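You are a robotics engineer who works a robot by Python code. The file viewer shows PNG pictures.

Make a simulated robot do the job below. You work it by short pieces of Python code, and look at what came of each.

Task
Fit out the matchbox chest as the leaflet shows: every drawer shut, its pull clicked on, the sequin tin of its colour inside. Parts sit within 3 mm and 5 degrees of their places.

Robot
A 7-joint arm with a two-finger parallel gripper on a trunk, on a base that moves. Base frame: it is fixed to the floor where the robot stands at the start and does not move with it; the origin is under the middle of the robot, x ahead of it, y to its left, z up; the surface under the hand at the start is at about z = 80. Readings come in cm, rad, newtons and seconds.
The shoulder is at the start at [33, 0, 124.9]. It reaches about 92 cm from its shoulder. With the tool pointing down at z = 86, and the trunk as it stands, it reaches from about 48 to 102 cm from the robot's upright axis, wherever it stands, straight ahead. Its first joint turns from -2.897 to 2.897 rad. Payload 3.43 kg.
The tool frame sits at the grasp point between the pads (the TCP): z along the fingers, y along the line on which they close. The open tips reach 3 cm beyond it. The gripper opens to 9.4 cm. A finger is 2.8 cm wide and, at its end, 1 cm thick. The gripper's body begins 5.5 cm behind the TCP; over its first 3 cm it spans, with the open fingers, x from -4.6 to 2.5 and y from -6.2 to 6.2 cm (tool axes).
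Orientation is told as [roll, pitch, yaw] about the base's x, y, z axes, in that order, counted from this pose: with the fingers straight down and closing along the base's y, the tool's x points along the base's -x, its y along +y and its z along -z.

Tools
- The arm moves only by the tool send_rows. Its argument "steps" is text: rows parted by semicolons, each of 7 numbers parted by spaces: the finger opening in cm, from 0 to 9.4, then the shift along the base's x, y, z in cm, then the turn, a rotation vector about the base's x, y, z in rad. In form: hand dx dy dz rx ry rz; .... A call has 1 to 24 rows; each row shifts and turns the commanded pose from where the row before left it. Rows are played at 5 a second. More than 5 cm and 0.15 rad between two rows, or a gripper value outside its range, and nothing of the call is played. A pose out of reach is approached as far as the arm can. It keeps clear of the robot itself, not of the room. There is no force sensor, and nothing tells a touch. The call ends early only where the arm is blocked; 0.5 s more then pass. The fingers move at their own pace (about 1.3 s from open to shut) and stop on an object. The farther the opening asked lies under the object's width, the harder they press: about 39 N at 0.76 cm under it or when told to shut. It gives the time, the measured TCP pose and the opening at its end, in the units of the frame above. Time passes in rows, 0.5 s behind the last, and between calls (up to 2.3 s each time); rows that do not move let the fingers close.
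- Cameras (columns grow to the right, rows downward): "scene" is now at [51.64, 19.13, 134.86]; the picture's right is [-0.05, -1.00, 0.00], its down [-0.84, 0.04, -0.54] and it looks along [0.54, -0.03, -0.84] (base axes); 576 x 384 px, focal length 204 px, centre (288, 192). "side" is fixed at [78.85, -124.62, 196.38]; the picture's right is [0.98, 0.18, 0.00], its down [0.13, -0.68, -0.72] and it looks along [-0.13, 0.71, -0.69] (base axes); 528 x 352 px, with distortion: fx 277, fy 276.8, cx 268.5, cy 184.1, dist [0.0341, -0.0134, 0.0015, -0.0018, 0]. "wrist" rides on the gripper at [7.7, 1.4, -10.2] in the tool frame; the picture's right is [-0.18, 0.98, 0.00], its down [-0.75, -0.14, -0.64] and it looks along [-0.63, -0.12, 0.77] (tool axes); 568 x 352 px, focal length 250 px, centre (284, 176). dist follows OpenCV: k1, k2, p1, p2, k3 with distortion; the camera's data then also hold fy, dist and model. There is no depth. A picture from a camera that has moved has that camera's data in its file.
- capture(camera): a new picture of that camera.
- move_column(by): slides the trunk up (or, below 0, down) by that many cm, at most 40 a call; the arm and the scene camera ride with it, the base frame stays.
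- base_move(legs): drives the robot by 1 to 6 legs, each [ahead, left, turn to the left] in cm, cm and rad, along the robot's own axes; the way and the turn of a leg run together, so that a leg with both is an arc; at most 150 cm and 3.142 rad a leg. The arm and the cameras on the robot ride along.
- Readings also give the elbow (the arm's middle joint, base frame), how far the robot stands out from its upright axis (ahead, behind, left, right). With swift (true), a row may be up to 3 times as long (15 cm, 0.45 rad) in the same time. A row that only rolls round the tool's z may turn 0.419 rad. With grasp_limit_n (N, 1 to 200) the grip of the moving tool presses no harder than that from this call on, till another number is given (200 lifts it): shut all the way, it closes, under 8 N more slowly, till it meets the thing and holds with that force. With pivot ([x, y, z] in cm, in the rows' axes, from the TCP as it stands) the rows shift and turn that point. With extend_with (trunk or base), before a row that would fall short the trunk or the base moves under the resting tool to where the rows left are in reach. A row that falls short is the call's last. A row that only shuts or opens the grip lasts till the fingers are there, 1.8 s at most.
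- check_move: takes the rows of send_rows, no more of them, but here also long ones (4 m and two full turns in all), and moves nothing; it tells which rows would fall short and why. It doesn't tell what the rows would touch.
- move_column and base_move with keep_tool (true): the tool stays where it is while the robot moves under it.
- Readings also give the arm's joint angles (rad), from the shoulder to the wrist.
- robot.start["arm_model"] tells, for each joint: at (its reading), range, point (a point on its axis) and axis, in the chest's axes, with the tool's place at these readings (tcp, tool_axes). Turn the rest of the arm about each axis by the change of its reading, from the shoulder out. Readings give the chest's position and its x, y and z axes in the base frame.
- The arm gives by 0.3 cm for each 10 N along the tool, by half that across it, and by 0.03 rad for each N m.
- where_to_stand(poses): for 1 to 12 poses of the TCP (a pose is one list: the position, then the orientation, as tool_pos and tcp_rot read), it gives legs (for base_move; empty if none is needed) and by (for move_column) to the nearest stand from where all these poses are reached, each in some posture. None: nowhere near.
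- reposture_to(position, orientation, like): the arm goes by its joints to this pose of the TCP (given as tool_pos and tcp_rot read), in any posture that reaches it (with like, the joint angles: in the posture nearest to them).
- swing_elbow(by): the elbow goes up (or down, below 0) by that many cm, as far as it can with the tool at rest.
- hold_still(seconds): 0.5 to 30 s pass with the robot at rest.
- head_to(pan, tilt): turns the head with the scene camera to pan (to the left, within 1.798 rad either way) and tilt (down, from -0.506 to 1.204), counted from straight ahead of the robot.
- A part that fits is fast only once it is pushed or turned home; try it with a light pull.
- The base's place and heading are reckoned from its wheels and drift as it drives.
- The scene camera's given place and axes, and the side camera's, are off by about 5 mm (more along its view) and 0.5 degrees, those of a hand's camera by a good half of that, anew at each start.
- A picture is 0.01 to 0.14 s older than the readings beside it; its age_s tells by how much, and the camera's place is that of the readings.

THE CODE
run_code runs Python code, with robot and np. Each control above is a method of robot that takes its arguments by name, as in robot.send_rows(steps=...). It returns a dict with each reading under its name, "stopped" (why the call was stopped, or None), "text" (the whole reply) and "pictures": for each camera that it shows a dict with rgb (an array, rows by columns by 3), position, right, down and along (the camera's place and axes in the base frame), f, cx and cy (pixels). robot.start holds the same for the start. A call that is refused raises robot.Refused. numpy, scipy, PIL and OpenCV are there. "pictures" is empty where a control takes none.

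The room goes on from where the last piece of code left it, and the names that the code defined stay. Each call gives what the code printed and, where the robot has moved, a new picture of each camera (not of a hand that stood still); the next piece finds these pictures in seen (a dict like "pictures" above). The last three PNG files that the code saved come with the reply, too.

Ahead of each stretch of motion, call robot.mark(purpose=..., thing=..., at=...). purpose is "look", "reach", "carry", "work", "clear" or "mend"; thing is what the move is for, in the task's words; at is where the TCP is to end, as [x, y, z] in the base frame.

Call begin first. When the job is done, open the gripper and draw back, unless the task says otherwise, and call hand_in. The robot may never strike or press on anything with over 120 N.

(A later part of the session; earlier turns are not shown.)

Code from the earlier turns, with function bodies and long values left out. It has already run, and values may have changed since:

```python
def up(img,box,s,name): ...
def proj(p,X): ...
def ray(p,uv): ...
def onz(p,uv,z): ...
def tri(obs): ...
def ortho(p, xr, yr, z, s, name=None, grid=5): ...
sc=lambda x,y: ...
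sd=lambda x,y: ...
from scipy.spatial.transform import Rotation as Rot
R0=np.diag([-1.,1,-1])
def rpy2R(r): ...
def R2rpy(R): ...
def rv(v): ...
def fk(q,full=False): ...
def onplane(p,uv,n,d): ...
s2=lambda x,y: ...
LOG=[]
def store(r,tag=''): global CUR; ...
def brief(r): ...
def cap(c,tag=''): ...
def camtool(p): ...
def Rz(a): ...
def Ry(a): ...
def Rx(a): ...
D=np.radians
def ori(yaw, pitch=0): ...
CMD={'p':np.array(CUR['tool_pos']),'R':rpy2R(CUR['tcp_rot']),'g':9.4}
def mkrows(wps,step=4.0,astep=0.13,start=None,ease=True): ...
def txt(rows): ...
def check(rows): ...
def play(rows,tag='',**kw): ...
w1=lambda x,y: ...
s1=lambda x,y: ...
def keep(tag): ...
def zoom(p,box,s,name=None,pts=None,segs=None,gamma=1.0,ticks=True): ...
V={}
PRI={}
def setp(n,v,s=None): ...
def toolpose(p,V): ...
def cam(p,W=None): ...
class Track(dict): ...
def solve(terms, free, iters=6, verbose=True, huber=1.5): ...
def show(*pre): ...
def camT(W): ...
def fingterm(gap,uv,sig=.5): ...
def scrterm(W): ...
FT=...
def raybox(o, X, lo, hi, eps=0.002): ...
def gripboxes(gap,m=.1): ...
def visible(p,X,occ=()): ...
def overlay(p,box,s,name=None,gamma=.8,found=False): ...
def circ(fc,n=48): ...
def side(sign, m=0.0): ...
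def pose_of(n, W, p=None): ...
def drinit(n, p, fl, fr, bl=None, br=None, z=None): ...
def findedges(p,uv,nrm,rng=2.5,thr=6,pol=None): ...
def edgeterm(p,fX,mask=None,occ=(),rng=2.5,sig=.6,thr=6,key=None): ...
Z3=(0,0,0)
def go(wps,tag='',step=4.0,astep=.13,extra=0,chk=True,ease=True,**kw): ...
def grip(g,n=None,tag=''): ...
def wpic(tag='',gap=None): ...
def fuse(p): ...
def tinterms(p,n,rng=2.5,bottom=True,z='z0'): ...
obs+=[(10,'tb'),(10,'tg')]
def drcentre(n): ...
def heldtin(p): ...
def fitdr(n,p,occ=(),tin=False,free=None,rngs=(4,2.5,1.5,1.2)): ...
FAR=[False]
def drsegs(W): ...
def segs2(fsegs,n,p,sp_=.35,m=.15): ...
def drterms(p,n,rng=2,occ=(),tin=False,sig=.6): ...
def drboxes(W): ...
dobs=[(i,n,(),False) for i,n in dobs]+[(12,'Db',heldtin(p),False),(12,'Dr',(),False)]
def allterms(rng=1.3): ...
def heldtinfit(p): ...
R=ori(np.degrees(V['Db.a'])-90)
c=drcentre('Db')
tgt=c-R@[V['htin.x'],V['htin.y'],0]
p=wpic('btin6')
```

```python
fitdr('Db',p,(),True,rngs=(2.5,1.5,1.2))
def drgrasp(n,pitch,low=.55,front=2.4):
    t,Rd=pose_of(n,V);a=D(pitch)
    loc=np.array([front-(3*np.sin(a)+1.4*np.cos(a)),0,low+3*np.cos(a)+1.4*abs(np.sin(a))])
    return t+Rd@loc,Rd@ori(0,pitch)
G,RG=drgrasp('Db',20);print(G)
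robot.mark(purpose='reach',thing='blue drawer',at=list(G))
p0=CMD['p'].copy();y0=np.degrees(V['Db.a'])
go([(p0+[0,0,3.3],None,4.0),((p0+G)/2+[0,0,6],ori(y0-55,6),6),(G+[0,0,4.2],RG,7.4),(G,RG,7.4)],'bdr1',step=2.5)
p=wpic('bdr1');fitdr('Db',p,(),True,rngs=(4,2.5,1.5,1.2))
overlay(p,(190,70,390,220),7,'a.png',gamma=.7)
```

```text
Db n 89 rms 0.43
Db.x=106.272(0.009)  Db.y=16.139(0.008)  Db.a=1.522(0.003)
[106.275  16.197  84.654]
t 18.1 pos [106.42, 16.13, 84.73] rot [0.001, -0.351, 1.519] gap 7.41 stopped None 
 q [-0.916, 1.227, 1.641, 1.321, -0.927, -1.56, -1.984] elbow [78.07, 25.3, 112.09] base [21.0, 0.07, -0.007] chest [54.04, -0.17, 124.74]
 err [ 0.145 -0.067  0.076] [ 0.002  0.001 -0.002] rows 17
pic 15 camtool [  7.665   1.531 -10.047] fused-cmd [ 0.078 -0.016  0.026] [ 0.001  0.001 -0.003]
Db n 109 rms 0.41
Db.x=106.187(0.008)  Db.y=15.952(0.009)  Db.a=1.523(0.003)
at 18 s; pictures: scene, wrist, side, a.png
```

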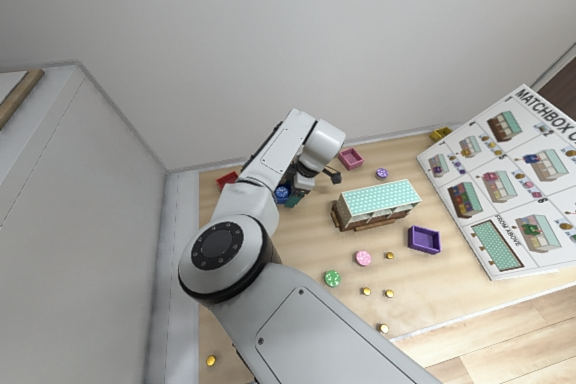

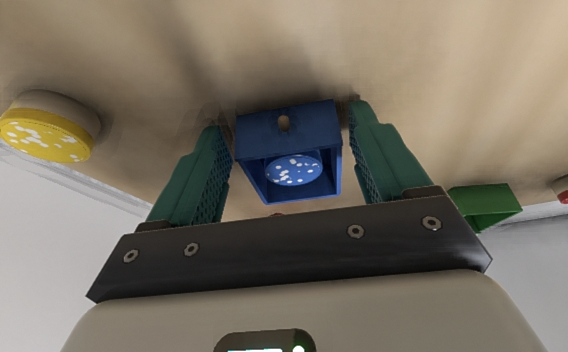

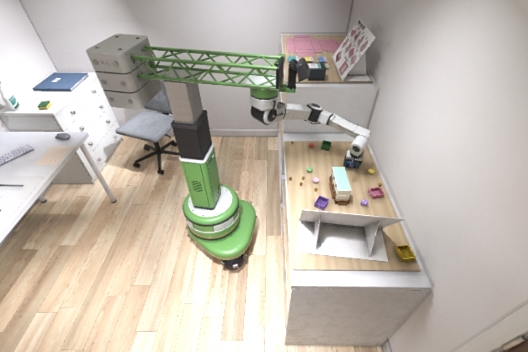

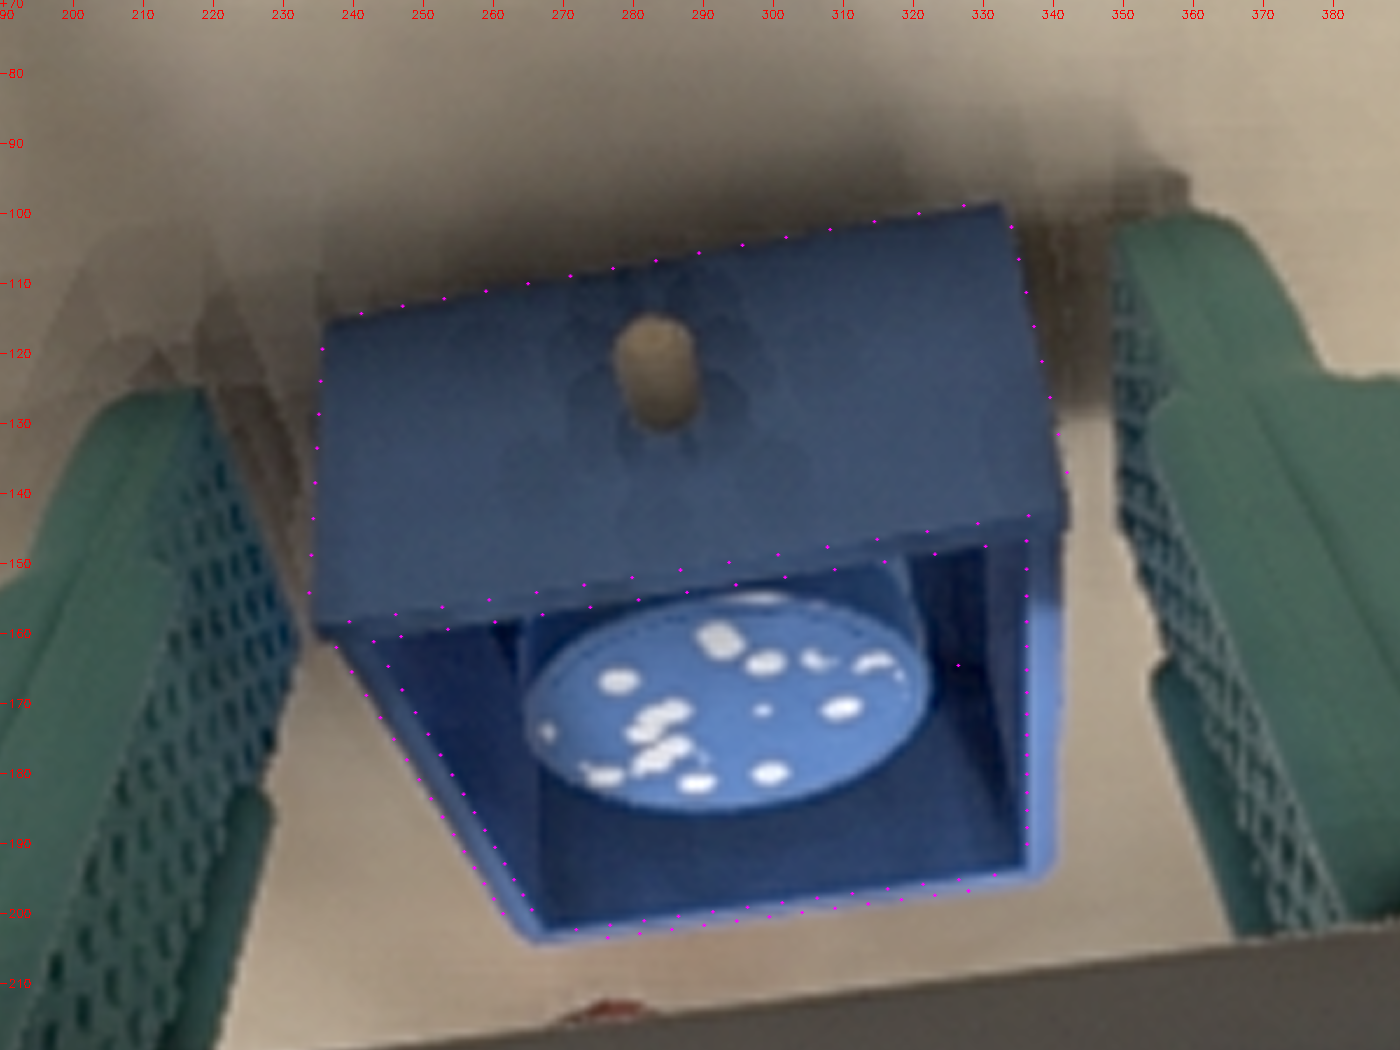

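```python
dobs+=[(14,'Db',(),True),(15,'Db',(),True)]
RX=np.array([[0,0,1.],[0,1,0],[-1,0,0]])  # circle plane normal -> x
def studterms(p,n,rng=2,occ=()):
    def fc(xf,rf):
        def g(W):
            t,R=pose_of(n,W,p);return t+R@[xf(W),W.get(n+'.sy',0),W['dr.zs']],rf(W),R@RX
        return circ(g,28)
    def m(sign):
        def f(X,c):
            t,R=pose_of(n,V,p);e=X-X.mean(0);d=c['position']-X;d=d-np.outer(d@R[:,0],R[:,0])
            return sign*(e*d).sum(1)/np.linalg.norm(e,axis=1)/np.linalg.norm(d,axis=1)>-.1
        return f
    return [edgeterm(p,fc(lambda W:0,lambda W:W['dr.rs']),m(1),occ,rng=rng,key=n+'s0'),edgeterm(p,fc(lambda W:-W['dr.ls'],lambda W:W['dr.rt']),m(-1),occ,rng=rng,key=n+'s1')]
setp('dr.rs',.3,.1);setp('dr.rt',.26,.1);setp('dr.ls',.7,.3);setp('dr.zs',1.6,.3)
FT.append(fingterm(7.41,[(218.6,125),(232.6,161.5),(348.7,102.5),(349.6,145)]))
for rng in(2,1.5,1.2):solve(allterms(rng),['c.','f.','v','z0','tin.','tb.','tg.','tp.','tr.','D','dr.'],iters=3)
for rng in(3,2,1.2):solve(studterms(LOG[15],'Db',rng),['dr.rs','dr.rt','dr.ls','dr.zs'],iters=3)
show('c.','f.','z0','tin.','dr.','Db','v12','v13','v14','v15')
overlay(LOG[15],(220,85,360,210),9,'a.png',gamma=.6)
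def tinin(p,n):
    for k,v in dict(x=V['dr.L']/2,y=0,z=2.28).items():setp('ti.'+k,v,.5 if k!='z' else .1)
    def g(W):
        t,R=pose_of(n,W,p);return t+R@[W['ti.x'],W['ti.y'],W['ti.z']],W['tin.R'],R
    for rng in(3,2,1.2):
        t,R=pose_of(n,V,p);solve([edgeterm(p,circ(g),side(-1,-.1),[(t,R,drboxes(V))],rng=rng,key='ti')],['ti.'],iters=3,verbose=False)
    print('tin off centre',round(V['ti.x']-V['dr.L']/2,2),round(V['ti.y'],2),'top',round(V['ti.z'],2))
tinin(LOG[15],'Db');tinin(LOG[14],'Db')
```

```text
n 1534 rms 0.58 med 0.18
n 1585 rms 0.46 med 0.17
n 1578 rms 0.42 med 0.17
n 29 rms 0.24 med 0.19
n 29 rms 0.24 med 0.18
n 29 rms 0.24 med 0.19
c.x=-0.071(0.042)  c.rx=0.005(0.001)  c.y=0.045(0.025)  c.ry=0.006(0.002)  c.z=-0.023(0.078)  c.rz=0.002(0.002)  c.cx=-0.327(0.265)  c.cy=-0.529(0.281)
f.z=3.002(0.049)  f.w=1.374(0.011)  f.x=0.000(0.028)  f.g=0.071(0.020)
z0=80.818(0.075)
tin.R=1.846(0.008)  tin.H=1.935(0.047)  tin.hl=0.693(0.033)  tin.Rb=1.868(0.023)
dr.L=6.737(0.025)  dr.W=5.756(0.021)  dr.H=2.956(0.018)  dr.t=0.297(0.005)  dr.tf=0.288(0.013)  dr.fl=0.337(0.028)  dr.Wf=5.800(0.400)  dr.Hf=3.170(0.021)  dr.ls=0.685(0.042)  dr.zs=1.593(0.029)  dr.rs=0.251(0.019)  dr.rt=0.287(0.017)
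Db.x=106.191(0.041)  Db.y=15.966(0.033)  Db.a=1.520(0.002)
v12.x=-0.012(0.033)  v12.rx=-0.001(0.001)  v12.y=-0.154(0.034)  v12.ry=-0.000(0.001)  v12.z=0.004(0.046)  v12.rz=-0.000(0.001)
v13.x=-0.000(0.033)  v13.rx=0.000(0.001)  v13.y=0.108(0.037)  v13.ry=0.000(0.001)  v13.z=-0.029(0.054)  v13.rz=0.000(0.001)
v14.x=-0.044(0.032)  v14.rx=0.000(0.001)  v14.y=0.101(0.035)  v14.ry=-0.000(0.001)  v14.z=-0.017(0.035)  v14.rz=-0.000(0.001)
v15.x=0.004(0.038)  v15.rx=0.000(0.001)  v15.y=-0.001(0.052)  v15.ry=-0.000(0.001)  v15.z=0.019(0.034)  v15.rz=-0.000(0.001)
tin off centre -0.09 -0.09 top 2.46
tin off centre 0.04 -0.29 top 2.15
at 18 s; pictures: a.png
```

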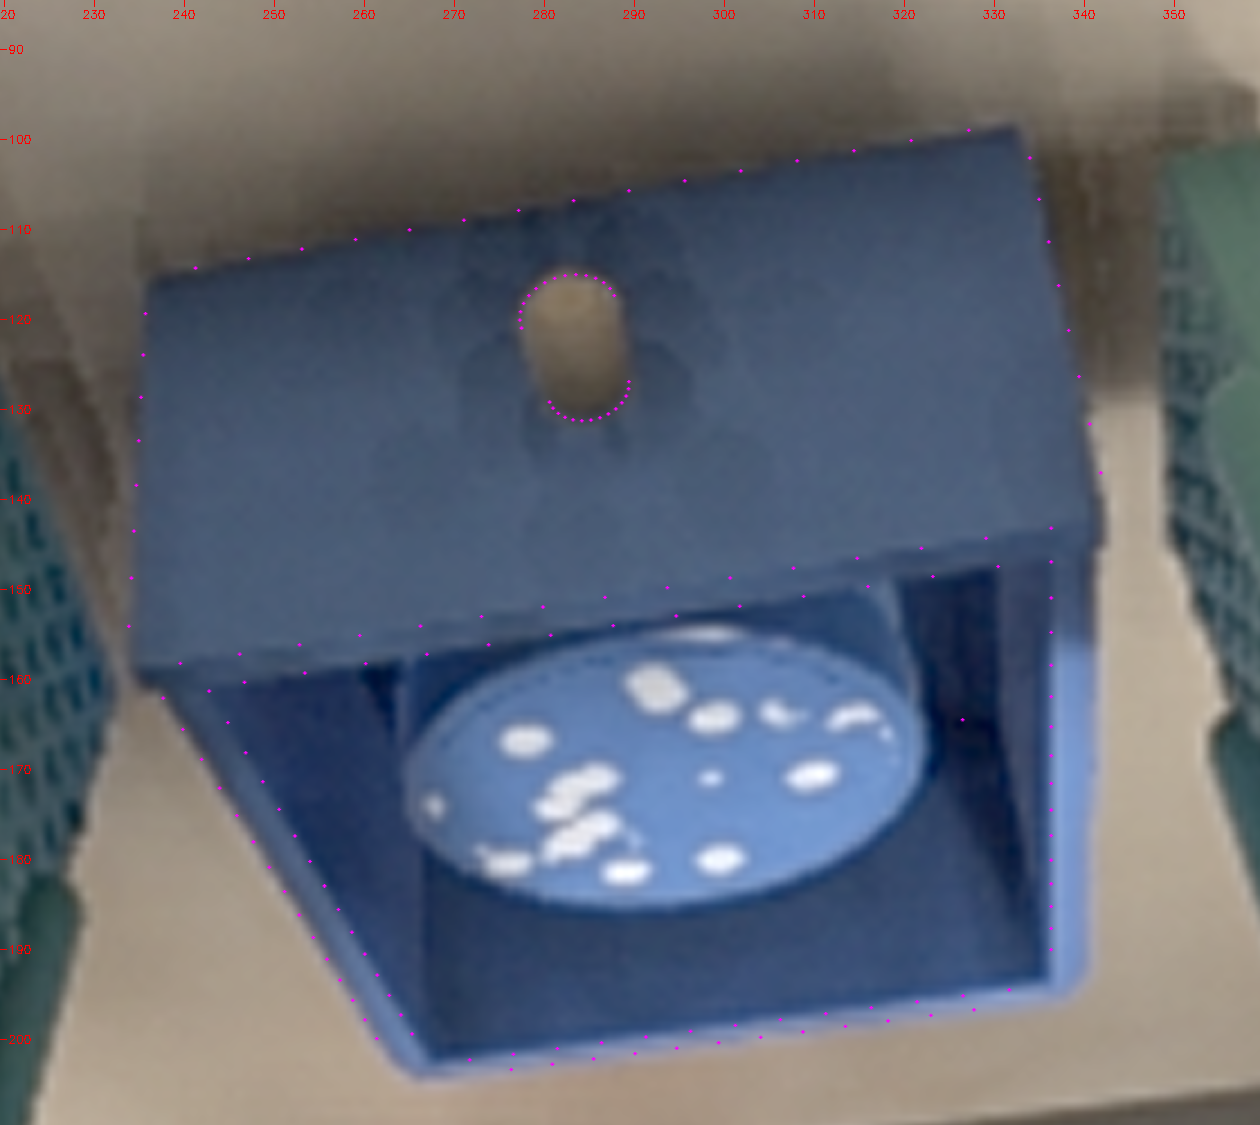

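```python
def resetview(i):
    for k in('x','y','z','rx','ry','rz'):V['v%d.%s'%(i,k)]=0
def frozen_dr(p,n,occ=(),tin=False,rngs=(4,2.5,1.5,1.2),restore=True):
    old={k:V[k] for k in V if k.startswith(n+'.')}
    had=n+'.z' in V
    for k,rng in enumerate(rngs):
        if k==2 and not had:setp(n+'.z',V['z0'],.15)
        T=drterms(p,n,rng,occ,tin);solve(T,[n+'.'],iters=3,verbose=False)
    T=drterms(p,n,rngs[-1],occ,tin);r=T[0](V);print(p['id'],n,len(r),np.sqrt((r**2).mean()).round(2) if len(r) else '',[round(V[k],3) for k in V if k.startswith(n+'.')])
    if not had:V.pop(n+'.z');PRI.pop(n+'.z')
    if restore:V.update(old)
    return T
for i in(12,13,14,15):resetview(i)
GT=[]
for i,n,o,tn in dobs:
    if n=='Db':V['Db.y']=15.96 if i==15 else 16.13;V['Db.x']=106.2
    GT+=frozen_dr(LOG[i],n,o,tn,rngs=(2.5,2,1.5,1.2))
GT+=sum([tinterms(LOG[i],n,1.3,bottom=(i>=9)) for i,n in obs],[])
ALL=['c.','f.','v','z0','tin.','tb.','tg.','tp.','tr.','D','dr.']
solve(GT+FT,ALL,iters=5)
show('c.','f.','z0','tin.','dr.','Db','v12','v13','v14','v15')
tinin(LOG[15],'Db');tinin(LOG[14],'Db')
overlay(LOG[14],(200,60,360,200),8,'a.png',gamma=.6);overlay(LOG[15],(220,85,360,210),9,'b.png',gamma=.6)
```

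```text
4 Dg 134 0.18 [np.float64(90.659), np.float64(38.561), np.float64(-1.768), np.float64(80.803)]
9 Dg 52 0.14 [np.float64(90.64), np.float64(38.515), np.float64(-1.77), np.float64(80.841)]
1 Dg 79 0.21 [np.float64(90.659), np.float64(38.537), np.float64(-1.769), np.float64(80.827)]
4 Dv 127 0.2 [np.float64(87.875), np.float64(-22.034), np.float64(1.204), np.float64(80.847)]
9 Dv 68 0.24 [np.float64(87.865), np.float64(-22.018), np.float64(1.2), np.float64(80.83)]
1 Dv 37 0.24 [np.float64(87.902), np.float64(-21.941), np.float64(1.193), np.float64(80.814)]
4 Db 111 0.2 [np.float64(106.152), np.float64(15.993), np.float64(1.516), np.float64(80.828)]
10 Dv 0  [np.float64(87.878), np.float64(-22.036), np.float64(1.199), np.float64(80.818)]
12 Db 83 0.22 [np.float64(106.197), np.float64(16.135), np.float64(1.52), np.float64(80.841)]
12 Dr 118 0.07 [np.float64(109.441), np.float64(38.673), np.float64(-1.02), np.float64(80.804)]
13 Db 72 0.23 [np.float64(106.226), np.float64(16.116), np.float64(1.519), np.float64(80.784)]
14 Db 89 0.23 [np.float64(106.255), np.float64(16.151), np.float64(1.52), np.float64(80.828)]
15 Db 110 0.43 [np.float64(106.19), np.float64(15.97), np.float64(1.52), np.float64(80.796)]
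n 1611 rms 0.41 med 0.16
c.x=-0.106(0.042)  c.rx=0.004(0.001)  c.y=0.002(0.025)  c.ry=0.007(0.002)  c.z=0.035(0.078)  c.rz=0.000(0.001)  c.cx=-0.484(0.265)  c.cy=-0.543(0.280)
f.z=3.009(0.049)  f.w=1.368(0.011)  f.x=0.001(0.028)  f.g=0.056(0.019)
z0=80.704(0.075)
tin.R=1.850(0.008)  tin.H=1.932(0.047)  tin.hl=0.689(0.033)  tin.Rb=1.873(0.023)
dr.L=6.748(0.023)  dr.W=5.772(0.021)  dr.H=2.969(0.017)  dr.t=0.297(0.005)  dr.tf=0.285(0.010)  dr.fl=0.344(0.026)  dr.Wf=5.800(0.400)  dr.Hf=3.183(0.019)  dr.ls=0.685(0.042)  dr.zs=1.593(0.029)  dr.rs=0.251(0.019)  dr.rt=0.287(0.017)
Db.x=106.249(0.041)  Db.y=16.102(0.032)  Db.a=1.522(0.002)
v12.x=-0.004(0.032)  v12.rx=-0.000(0.001)  v12.y=-0.018(0.034)  v12.ry=-0.000(0.001)  v12.z=-0.005(0.045)  v12.rz=-0.000(0.001)
v13.x=-0.027(0.031)  v13.rx=0.000(0.001)  v13.y=0.002(0.033)  v13.ry=0.000(0.001)  v13.z=0.013(0.039)  v13.rz=0.000(0.001)
v14.x=-0.060(0.032)  v14.rx=-0.000(0.001)  v14.y=-0.025(0.033)  v14.ry=-0.000(0.001)  v14.z=-0.018(0.032)  v14.rz=0.000(0.001)
v15.x=0.039(0.038)  v15.rx=0.000(0.001)  v15.y=0.039(0.052)  v15.ry=0.000(0.001)  v15.z=-0.003(0.034)  v15.rz=-0.000(0.001)
tin off centre -0.05 -0.08 top 2.44
tin off centre 0.05 -0.05 top 2.3
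at 18 s; pictures: a.png, b.png
```

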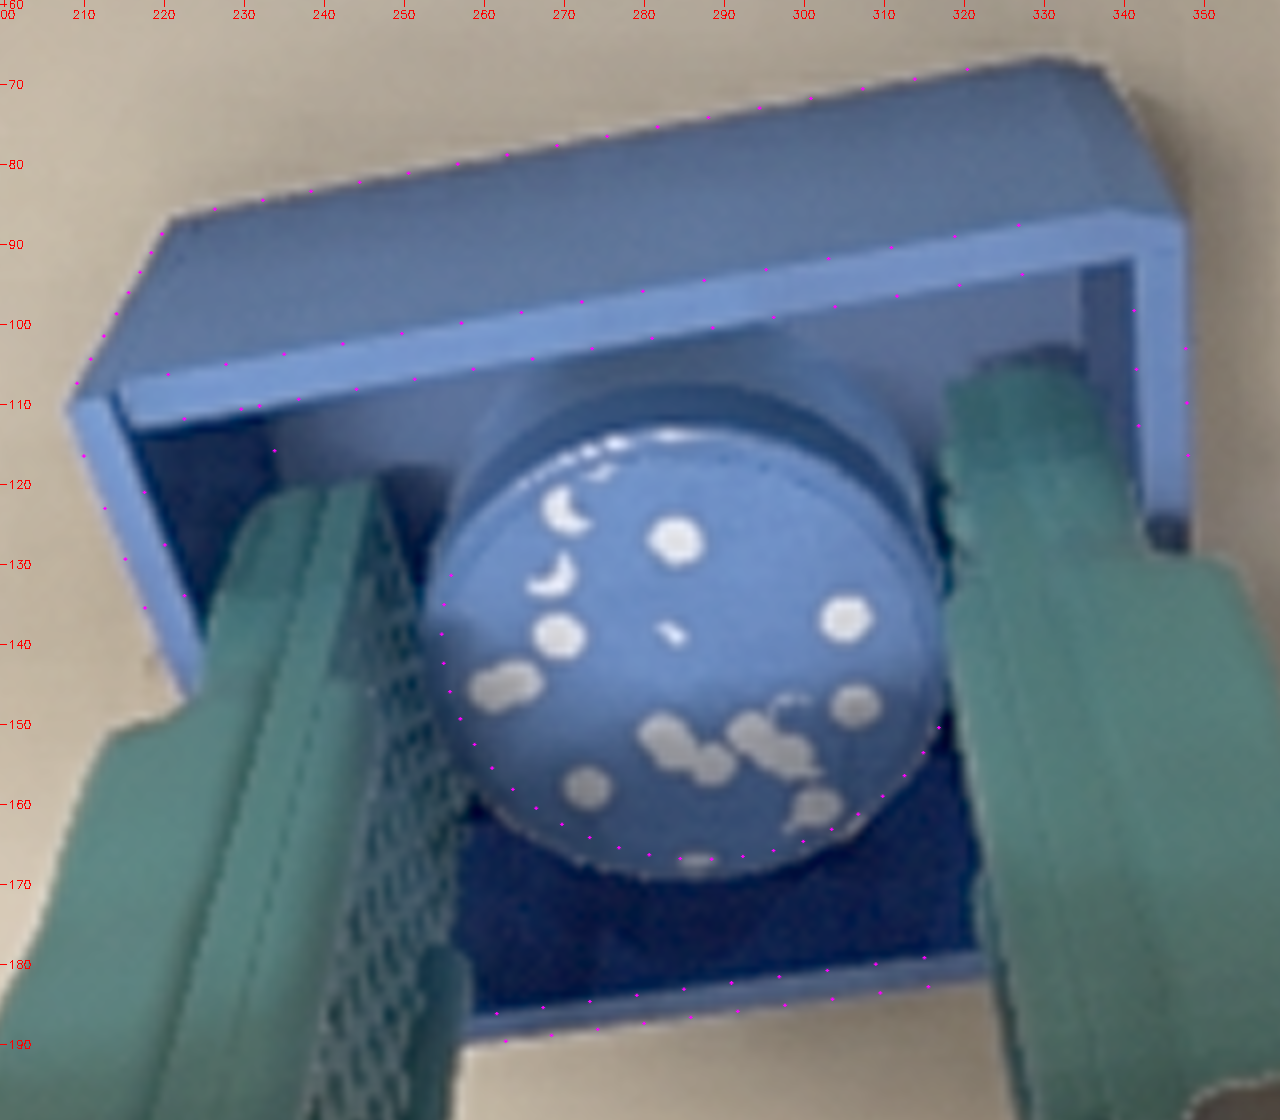

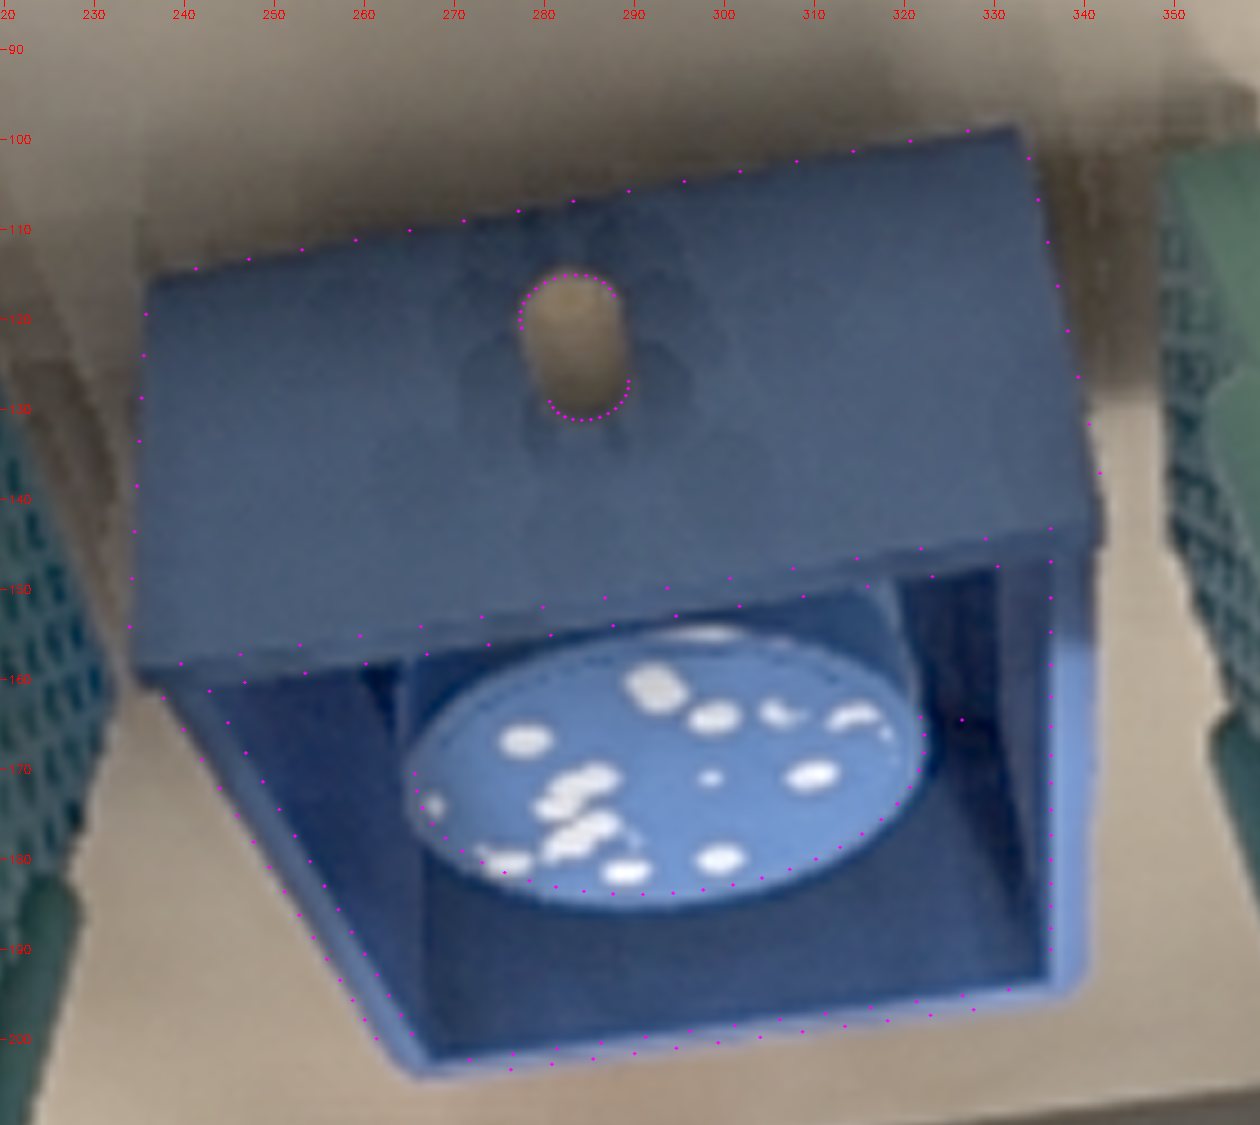

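```python
grip(0,20)
p=wpic('bdr2')
robot.mark(purpose='carry',thing='blue drawer',at=[91,-1,88])
G=CMD['p'].copy()
go([(G+[-.3,.2,4],None,0),([99,13,96.5],ori(58,20),0),([88,1.5,100],ori(14,20),0)],'bdr3',step=3.5,astep=.12)
p=wpic('bdr3')
zoom(p,(60,0,400,220),4.6,'a.png',gamma=.7)
```

```text
t 19.7 pos [106.39, 16.11, 84.74] rot [0.001, -0.351, 1.519] gap 5.75 stopped None 
 q [-0.918, 1.225, 1.639, 1.321, -0.927, -1.562, -1.984] elbow [78.12, 25.39, 112.26] base [21.0, 0.07, -0.007] chest [54.04, -0.17, 124.74]
 err [ 0.115 -0.087  0.086] [ 0.002  0.001 -0.002] rows 1
pic 16 camtool [  7.653   1.531 -10.053] fused-cmd [ 0.053 -0.016  0.027] [ 0.001  0.002 -0.003]
t 22.8 pos [88.07, 1.48, 100.18] rot [0.001, -0.354, 0.243] gap 5.75 stopped None 
 q [-1.141, 1.445, 1.623, 2.381, -1.094, -1.595, -1.47] elbow [72.37, 31.6, 120.46] base [21.0, 0.07, -0.007] chest [53.9, -0.15, 125.21]
 err [ 0.07 -0.02  0.18] [ 0.002 -0.005 -0.001] rows 13
pic 17 camtool [  7.915   1.485 -10.131] fused-cmd [-0.017  0.003  0.1  ] [ 0.004 -0.002  0.001]
at 23 s; pictures: scene, wrist, side, a.png
```

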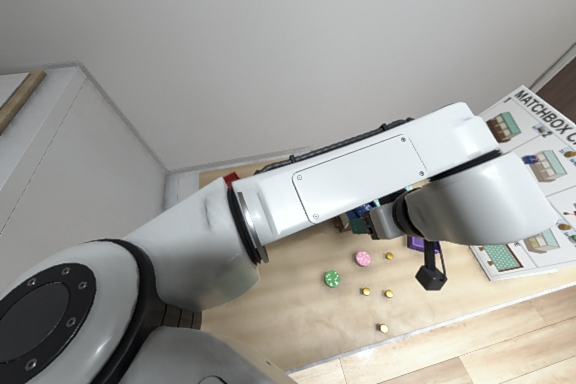

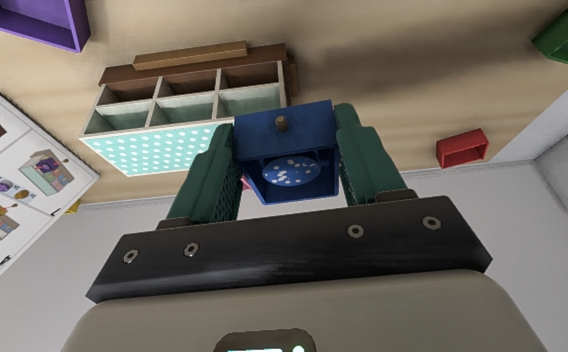

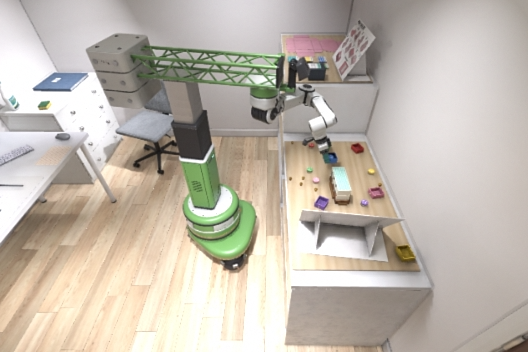

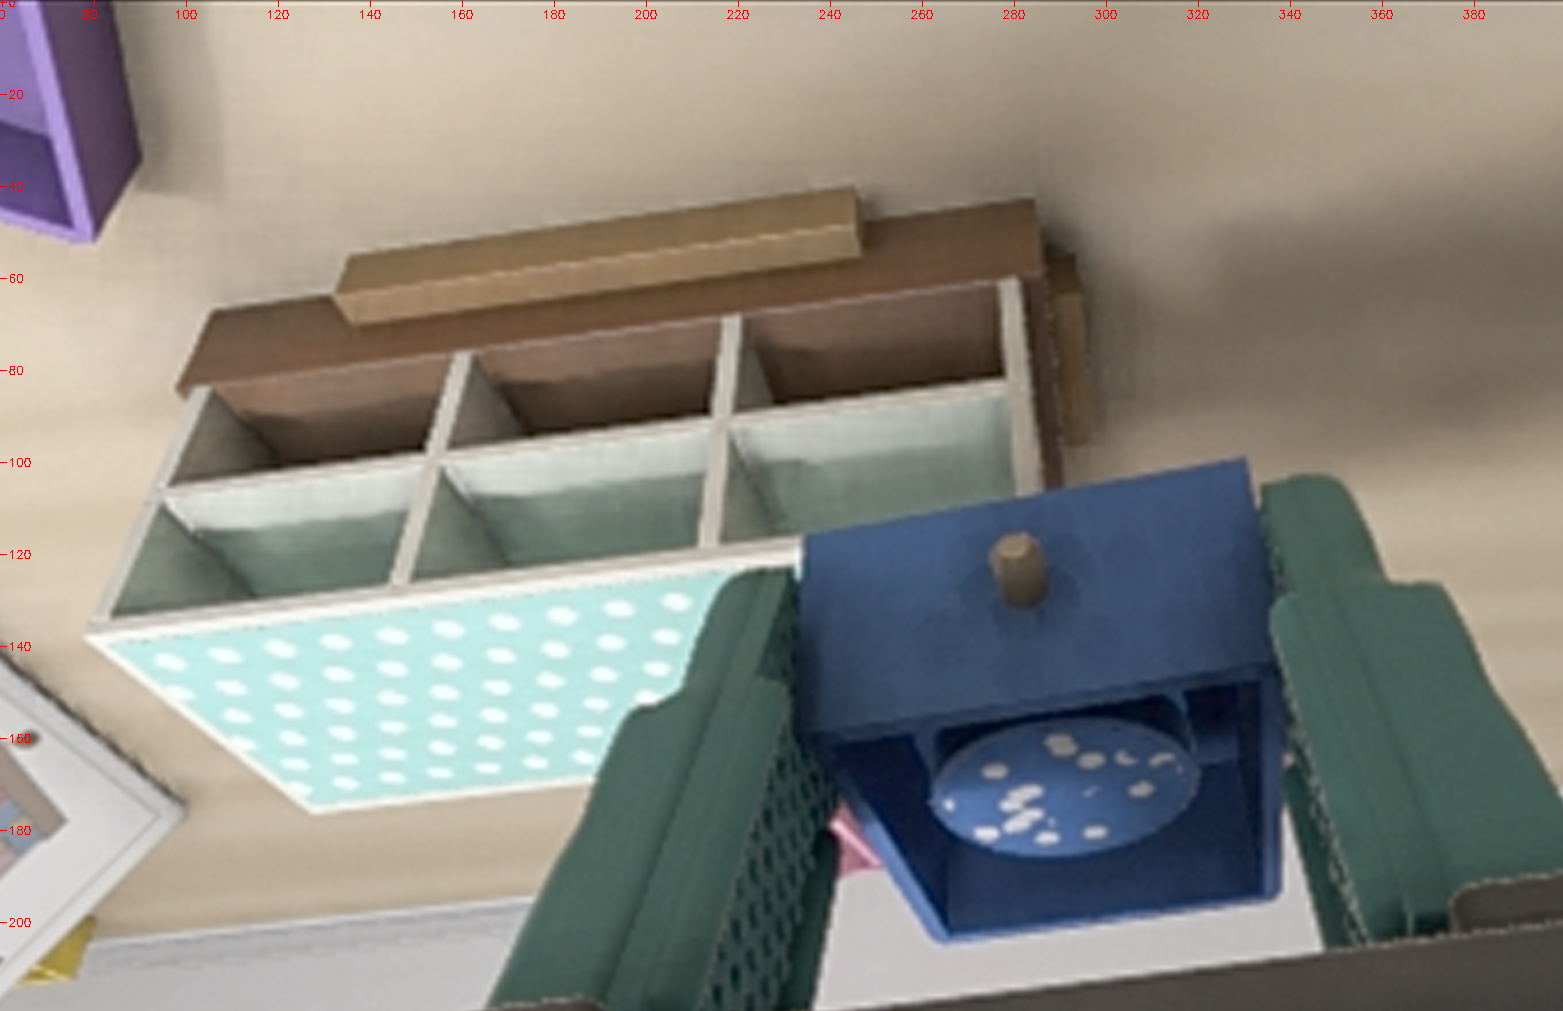

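```python
p=LOG[17];c=cam(p);z17=lambda x,y:np.array([x,y])/4.6+[60,0]-.5
A=onz(c,z17(1033,200),V['z0']);B=onz(c,z17(213,311),V['z0']);e=(A-B)/np.linalg.norm(A-B);nn=np.array([e[1],-e[0],0]);O=(A+B)/2
print(O,np.linalg.norm(A-B),np.degrees(np.arctan2(nn[1],nn[0])))
for uv in[(1043,275),(177,388),(1018,279),(999,282),(741,316),(722,318),(472,353),(454,355),(213,386),(196,388),(1004,379),(1005,393),(735,413),(733,426),(700,547),(718,545),(110,617),(88,636),(800,545)]:
    X=onplane(c,z17(*uv),nn,O@nn);print(uv,round((X-O)@e,2),round(X[2]-V['z0'],2))
```

```text
[95.111 -7.094 80.704] 20.471820186918578 9.767958580862526
(1043, 275) 10.29 2.86
(177, 388) -10.23 2.83
(1018, 279) 9.72 2.89
(999, 282) 9.29 2.91
(741, 316) 3.35 2.91
(722, 318) 2.9 2.89
(472, 353) -3.01 2.97
(454, 355) -3.44 2.96
(213, 386) -9.31 2.93
(196, 388) -9.73 2.92
(1004, 379) 9.24 6.16
(1005, 393) 9.24 6.59
(735, 413) 3.44 6.16
(733, 426) 3.43 6.56
(700, 547) 3.01 9.94
(718, 545) 3.37 9.94
(110, 617) -9.31 9.92
(88, 636) -9.61 10.37
(800, 545) 5.03 10.2
at 23 s; pictures: none, as the robot has not moved
```

```python
setp('K.x',O[0]);setp('K.y',O[1]);setp('K.a',np.arctan2(nn[1],nn[0]))
for n,v,s in[('hb',2.92,.3),('p',6.35,.2),('tw',.42,.1),('rp',3.68,.2),('ts',.38,.1),('D',7.2,.5),('pw',10.25,.3),('top',10.3,.3),('xp',0,.01)]:setp('k.'+n,v,s)
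def chsegs(W):
    hb,pp,tw,rp,ts,Dp,pw,top=[W['k.'+k] for k in('hb','p','tw','rp','ts','D','pw','top')];h=(pp-tw)/2;S_=[];F=(-1,0,0);o=1.5*pp+tw/2
    for cy in(pp,0,-pp):
        for r in(0,1):
            z=hb+r*rp;z2=z+rp-ts
            S_+=[((0,cy+h,z),(0,cy+h,z2),(0,1,0),F),((0,cy-h,z),(0,cy-h,z2),(0,-1,0),F),((0,cy-h,z2),(0,cy+h,z2),(0,0,1),F)]
            if r==0:S_+=[((0,cy-h,z),(0,cy+h,z),Z3,F)]
            S_+=[((0.2,cy-h,z),(3,cy-h,z),Z3,(0,1,0)),((0.2,cy+h,z),(3,cy+h,z),Z3,(0,-1,0))]
    S_+=[((0,-pw,0),(0,-6.8,0),Z3,F),((0,6.8,0),(0,pw,0),Z3,F),((0,-pw,0),(0,-pw,hb),Z3,F),((0,o,hb),(0,o,top),(0,-1,0),F),((0,-o,hb),(0,-o,top),(0,1,0),F)]
    S_+=[((Dp,-o,top),(Dp,o,top),(-1,0,0),Z3),((0,-o,top),(Dp,-o,top),(0,1,0),Z3),((0,o,top),(Dp,o,top),(0,-1,0),Z3)]
    return S_
def chboxes(W):
    hb,pp,tw,rp,ts,Dp,pw,top=[W['k.'+k] for k in('hb','p','tw','rp','ts','D','pw','top')];o=1.5*pp+tw/2
    B=[([0,-pw,0],[Dp+.5,pw,hb]),([0,-o,hb+rp-ts],[Dp,o,hb+rp]),([0,-o,hb+2*rp-ts],[Dp,o,top]),([Dp-.4,-o,hb],[Dp,o,top]),([-1.1,-6.3,0],[0,6.3,1.1])]
    return B+[([0,y*pp-tw/2,hb],[Dp,y*pp+tw/2,top]) for y in(-1.5,-.5,.5,1.5)]
FILLED=[]
def slot(col,row):  # col +1 left,0,-1 ; row 0 lower ; chest frame
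    return np.array([0,col*V['k.p'],V['k.hb']+row*V['k.rp']])
def chterms(p,rng=2,occ=(),sig=.6):
    cam(p);t,R=pose_of('K',V);B=chboxes(V)
    for (col,row) in p.get('filled',FILLED):
        s=slot(col,row);B+=[(s+[-.1,-3.05,-.1],s+[6.5,3.05,3.4]),(s+[-2.2,-1.1,.5],s+[0,1.1,2.7])]
    return [edgeterm(p,segs2(chsegs,'K',p,sp_=.4,m=.25),occ=[(t,R,B)]+list(occ),rng=rng,key='K',sig=sig,thr=5)]
def sethand(h,n,p):
    t,R=pose_of(n,V);tt,RR=toolpose(p,V);a=Rot.from_matrix(R0.T@RR.T@R).as_euler('ZYX');x=RR.T@(t-tt)
    for k,v in zip('xyz',x):setp(h+'.'+k,v,.3)
    for k,v in zip('abc',a):setp(h+'.'+k,v,.03)
def helddr(p,h,m=.15):
    t,R=pose_of(h,V,p);return [(t,R,[([-m,-2.9-m,-m],[6.75+m,2.9+m,3.2+m])])]
sethand('hb','Db',LOG[15]);show('hb.')
fitdr('hb',LOG[16],(),True,rngs=(3,2,1.5,1.2));fitdr('hb',LOG[17],(),True,rngs=(3,2,1.5,1.2))
LOG[4]['filled']=[];LOG[17]['filled']=[]
for rng in(2.5,1.5,1.2):solve(chterms(p,rng,helddr(p,'hb')),['K.','k.'],iters=3)
show('K.','k.')
KT=chterms(p,1.2,helddr(p,'hb'));old={k:V[k] for k in V if k[:2]=='K.'}
for rng in(2.5,1.5,1.2):T4=chterms(LOG[4],rng,sig=1.2);solve(T4,['K.'],iters=3)
show('K.');V.update(old);KT+=T4
ALL+=['K.','k.']
solve(GT+FT+KT,ALL,iters=4);show('c.','z0','K.','k.','v17','v4.')
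overlay(p,(70,30,350,210),5.5,'a.png',gamma=.7);overlay(LOG[4],(80,105,230,210),8,'b.png',gamma=.7)
```

```text
hb.x=1.481(0.000)  hb.y=0.130(0.000)  hb.z=3.689(0.000)  hb.a=0.004(0.000)  hb.b=0.350(0.000)  hb.c=-0.000(0.000)
hb n 86 rms 0.66
hb.x=1.489(0.020)  hb.y=0.019(0.016)  hb.z=3.669(0.030)  hb.a=0.000(0.005)  hb.b=0.353(0.003)  hb.c=0.000(0.007)
hb n 91 rms 0.82
hb.x=1.459(0.019)  hb.y=0.007(0.014)  hb.z=3.690(0.029)  hb.a=0.009(0.004)  hb.b=0.344(0.003)  hb.c=0.012(0.006)
n 272 rms 0.71 med 0.21
n 279 rms 0.48 med 0.19
n 278 rms 0.45 med 0.18
K.x=95.067(0.020)  K.y=-7.094(0.011)  K.a=0.173(0.001)
k.hb=2.847(0.030)  k.p=6.355(0.010)  k.tw=0.451(0.013)  k.rp=3.757(0.018)  k.ts=0.361(0.028)  k.D=7.252(0.048)  k.pw=10.251(0.041)  k.top=10.370(0.029)  k.xp=0.000(0.000)
n 255 rms 0.66 med 0.21
n 238 rms 0.31 med 0.17
n 236 rms 0.27 med 0.17
K.x=94.989(0.022)  K.y=-7.121(0.046)  K.a=0.173(0.003)
n 2125 rms 0.4 med 0.16
c.x=-0.097(0.041)  c.rx=0.004(0.001)  c.y=-0.005(0.024)  c.ry=0.006(0.001)  c.z=0.018(0.074)  c.rz=0.000(0.001)  c.cx=-0.541(0.261)  c.cy=-0.526(0.276)
z0=80.732(0.071)
K.x=94.992(0.061)  K.y=-7.100(0.056)  K.a=0.172(0.002)
k.hb=2.846(0.032)  k.p=6.342(0.019)  k.tw=0.452(0.013)  k.rp=3.752(0.020)  k.ts=0.361(0.028)  k.D=7.242(0.049)  k.pw=10.221(0.050)  k.top=10.350(0.039)  k.xp=0.000(0.000)
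v17.x=-0.033(0.047)  v17.rx=0.001(0.001)  v17.y=-0.030(0.047)  v17.ry=0.000(0.001)  v17.z=-0.019(0.048)  v17.rz=-0.000(0.001)
v4.x=0.049(0.046)  v4.rx=0.001(0.001)  v4.y=0.003(0.044)  v4.ry=-0.002(0.001)  v4.z=0.010(0.043)  v4.rz=0.000(0.001)
at 23 s; pictures: a.png, b.png
```

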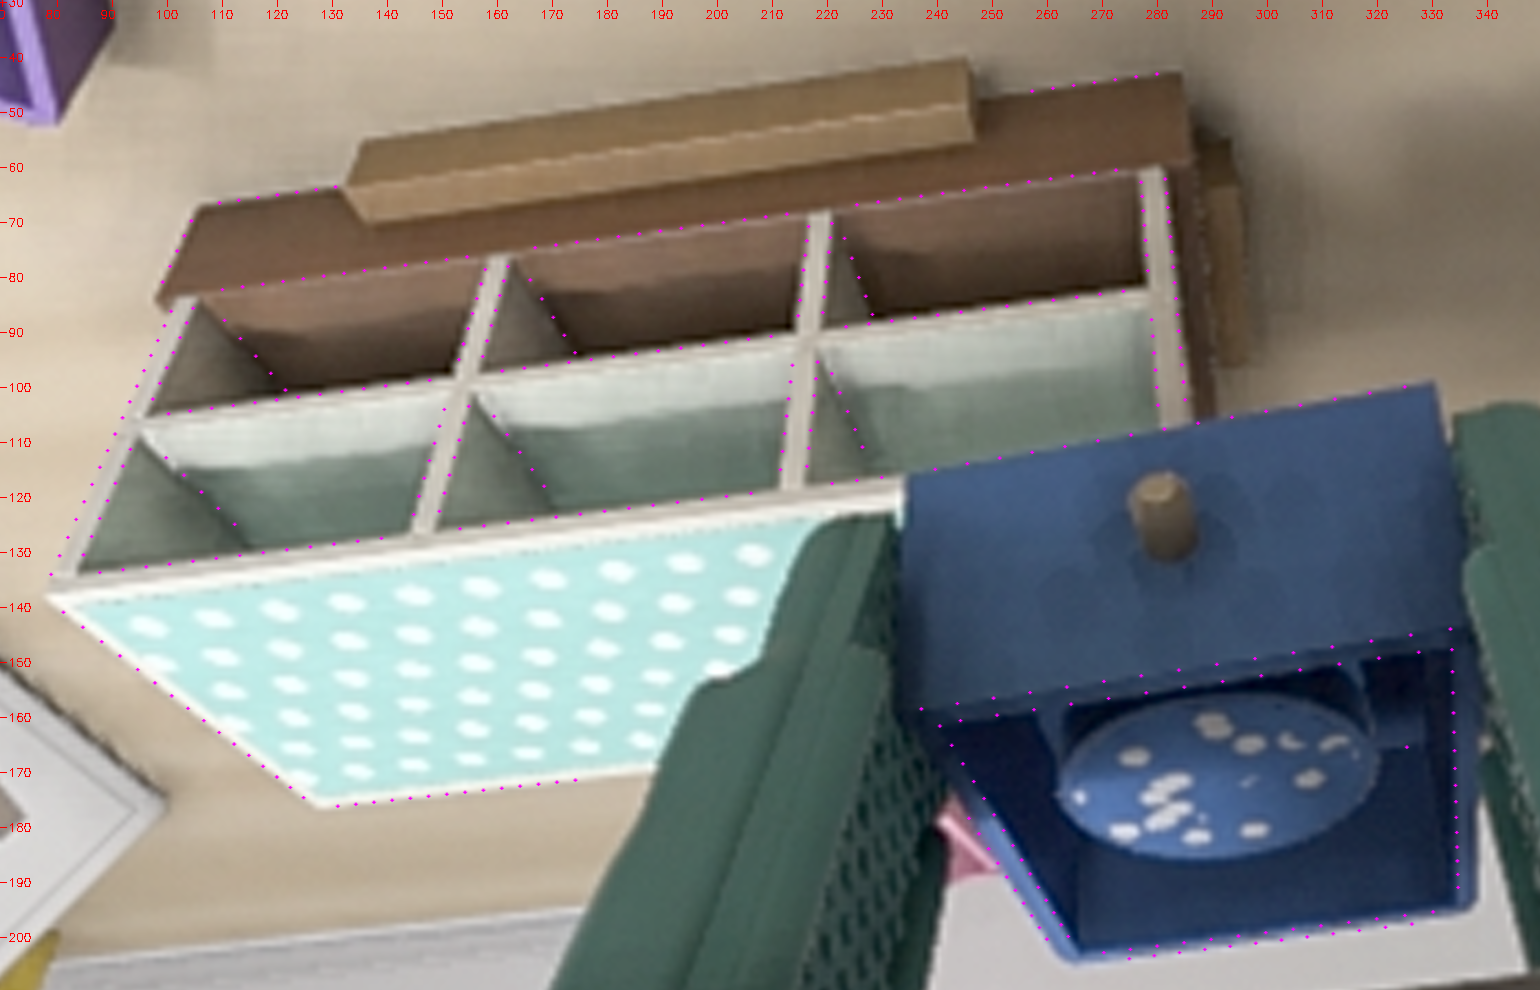

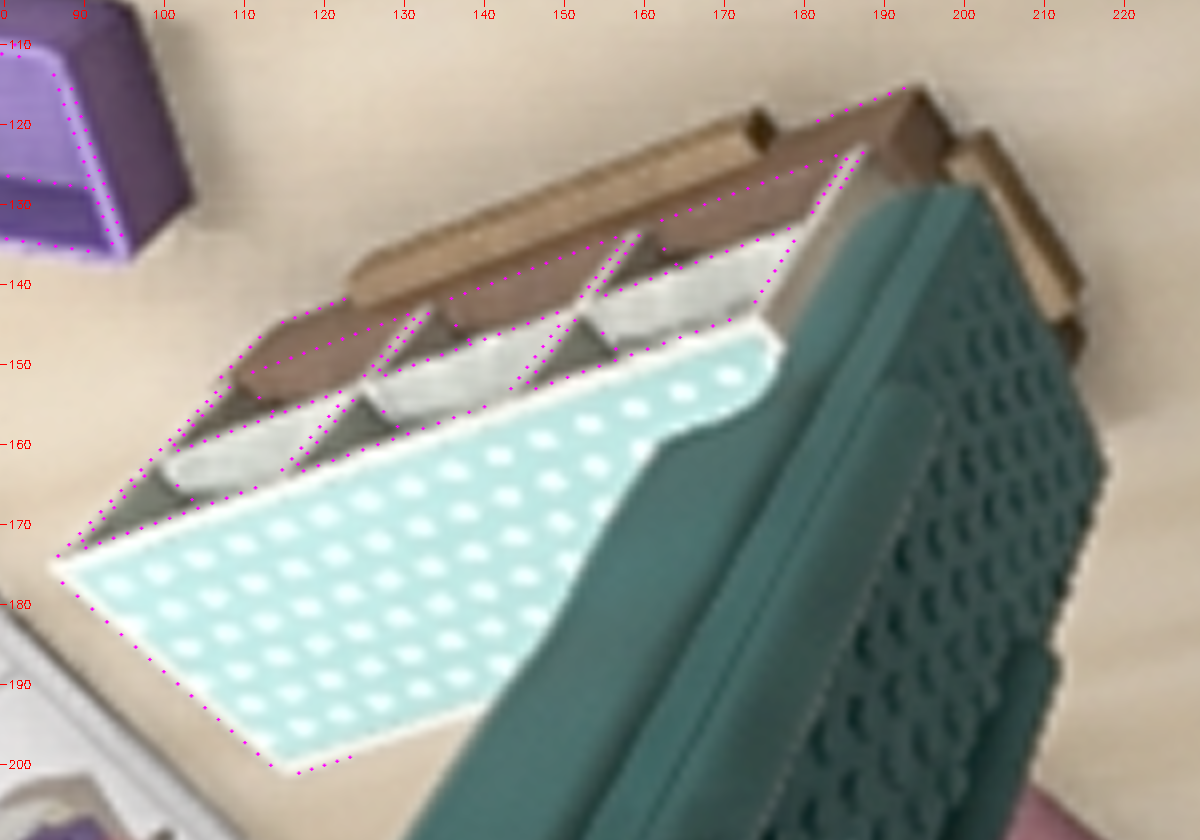

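```python
def tool_for_drawer(h,col,row,depth,lift=.2,dy=0,tilt=0):
    # depth: how far the drawer's back is inside the slot
    t,R=pose_of('K',V);td=t+R@(slot(col,row)+[depth-V['dr.L'],dy,lift]);Rd=R@Ry(tilt)
    Rh=R0@Rz(V[h+'.a'])@Ry(V[h+'.b'])@Rx(V[h+'.c']);Rt=Rd@Rh.T
    return td-Rt@[V[h+'.x'],V[h+'.y'],V[h+'.z']],Rt
V.update({'hb.x':1.48,'hb.y':0.01,'hb.z':3.68,'hb.a':0,'hb.b':.35,'hb.c':0})
P,R=tool_for_drawer('hb',1,0,-1.0);print(P,R2rpy(R))
Kx=pose_of('K',V)[1][:,0]
go([(P-.9*Kx+[0,.8,8],R,0),(P-.4*Kx+[0,0,2.5],R,0),(P,R,0)],'bdr4',step=3)
p=wpic('bdr4');p['filled']=[]
zoom(p,(0,40,400,240),3.9,'a.png',gamma=.7)
```

```text
[86.403 -2.164 87.743] [ 0.    -0.35   0.172]
t 24.4 pos [86.44, -2.0, 87.61] rot [-0.001, -0.35, 0.172] gap 5.75 stopped None 
 q [-1.073, 1.276, 1.937, 2.318, -0.759, -1.491, -1.508] elbow [73.91, 29.26, 112.61] base [21.0, 0.07, -0.007] chest [53.95, -0.16, 124.7]
 err [ 0.037  0.164 -0.133] [-0.001 -0.    -0.   ] rows 6
pic 18 camtool [  7.812   1.371 -10.135] fused-cmd [-0.006  0.081 -0.07 ] [ 0.  0. -0.]
at 24 s; pictures: scene, wrist, side, a.png
```

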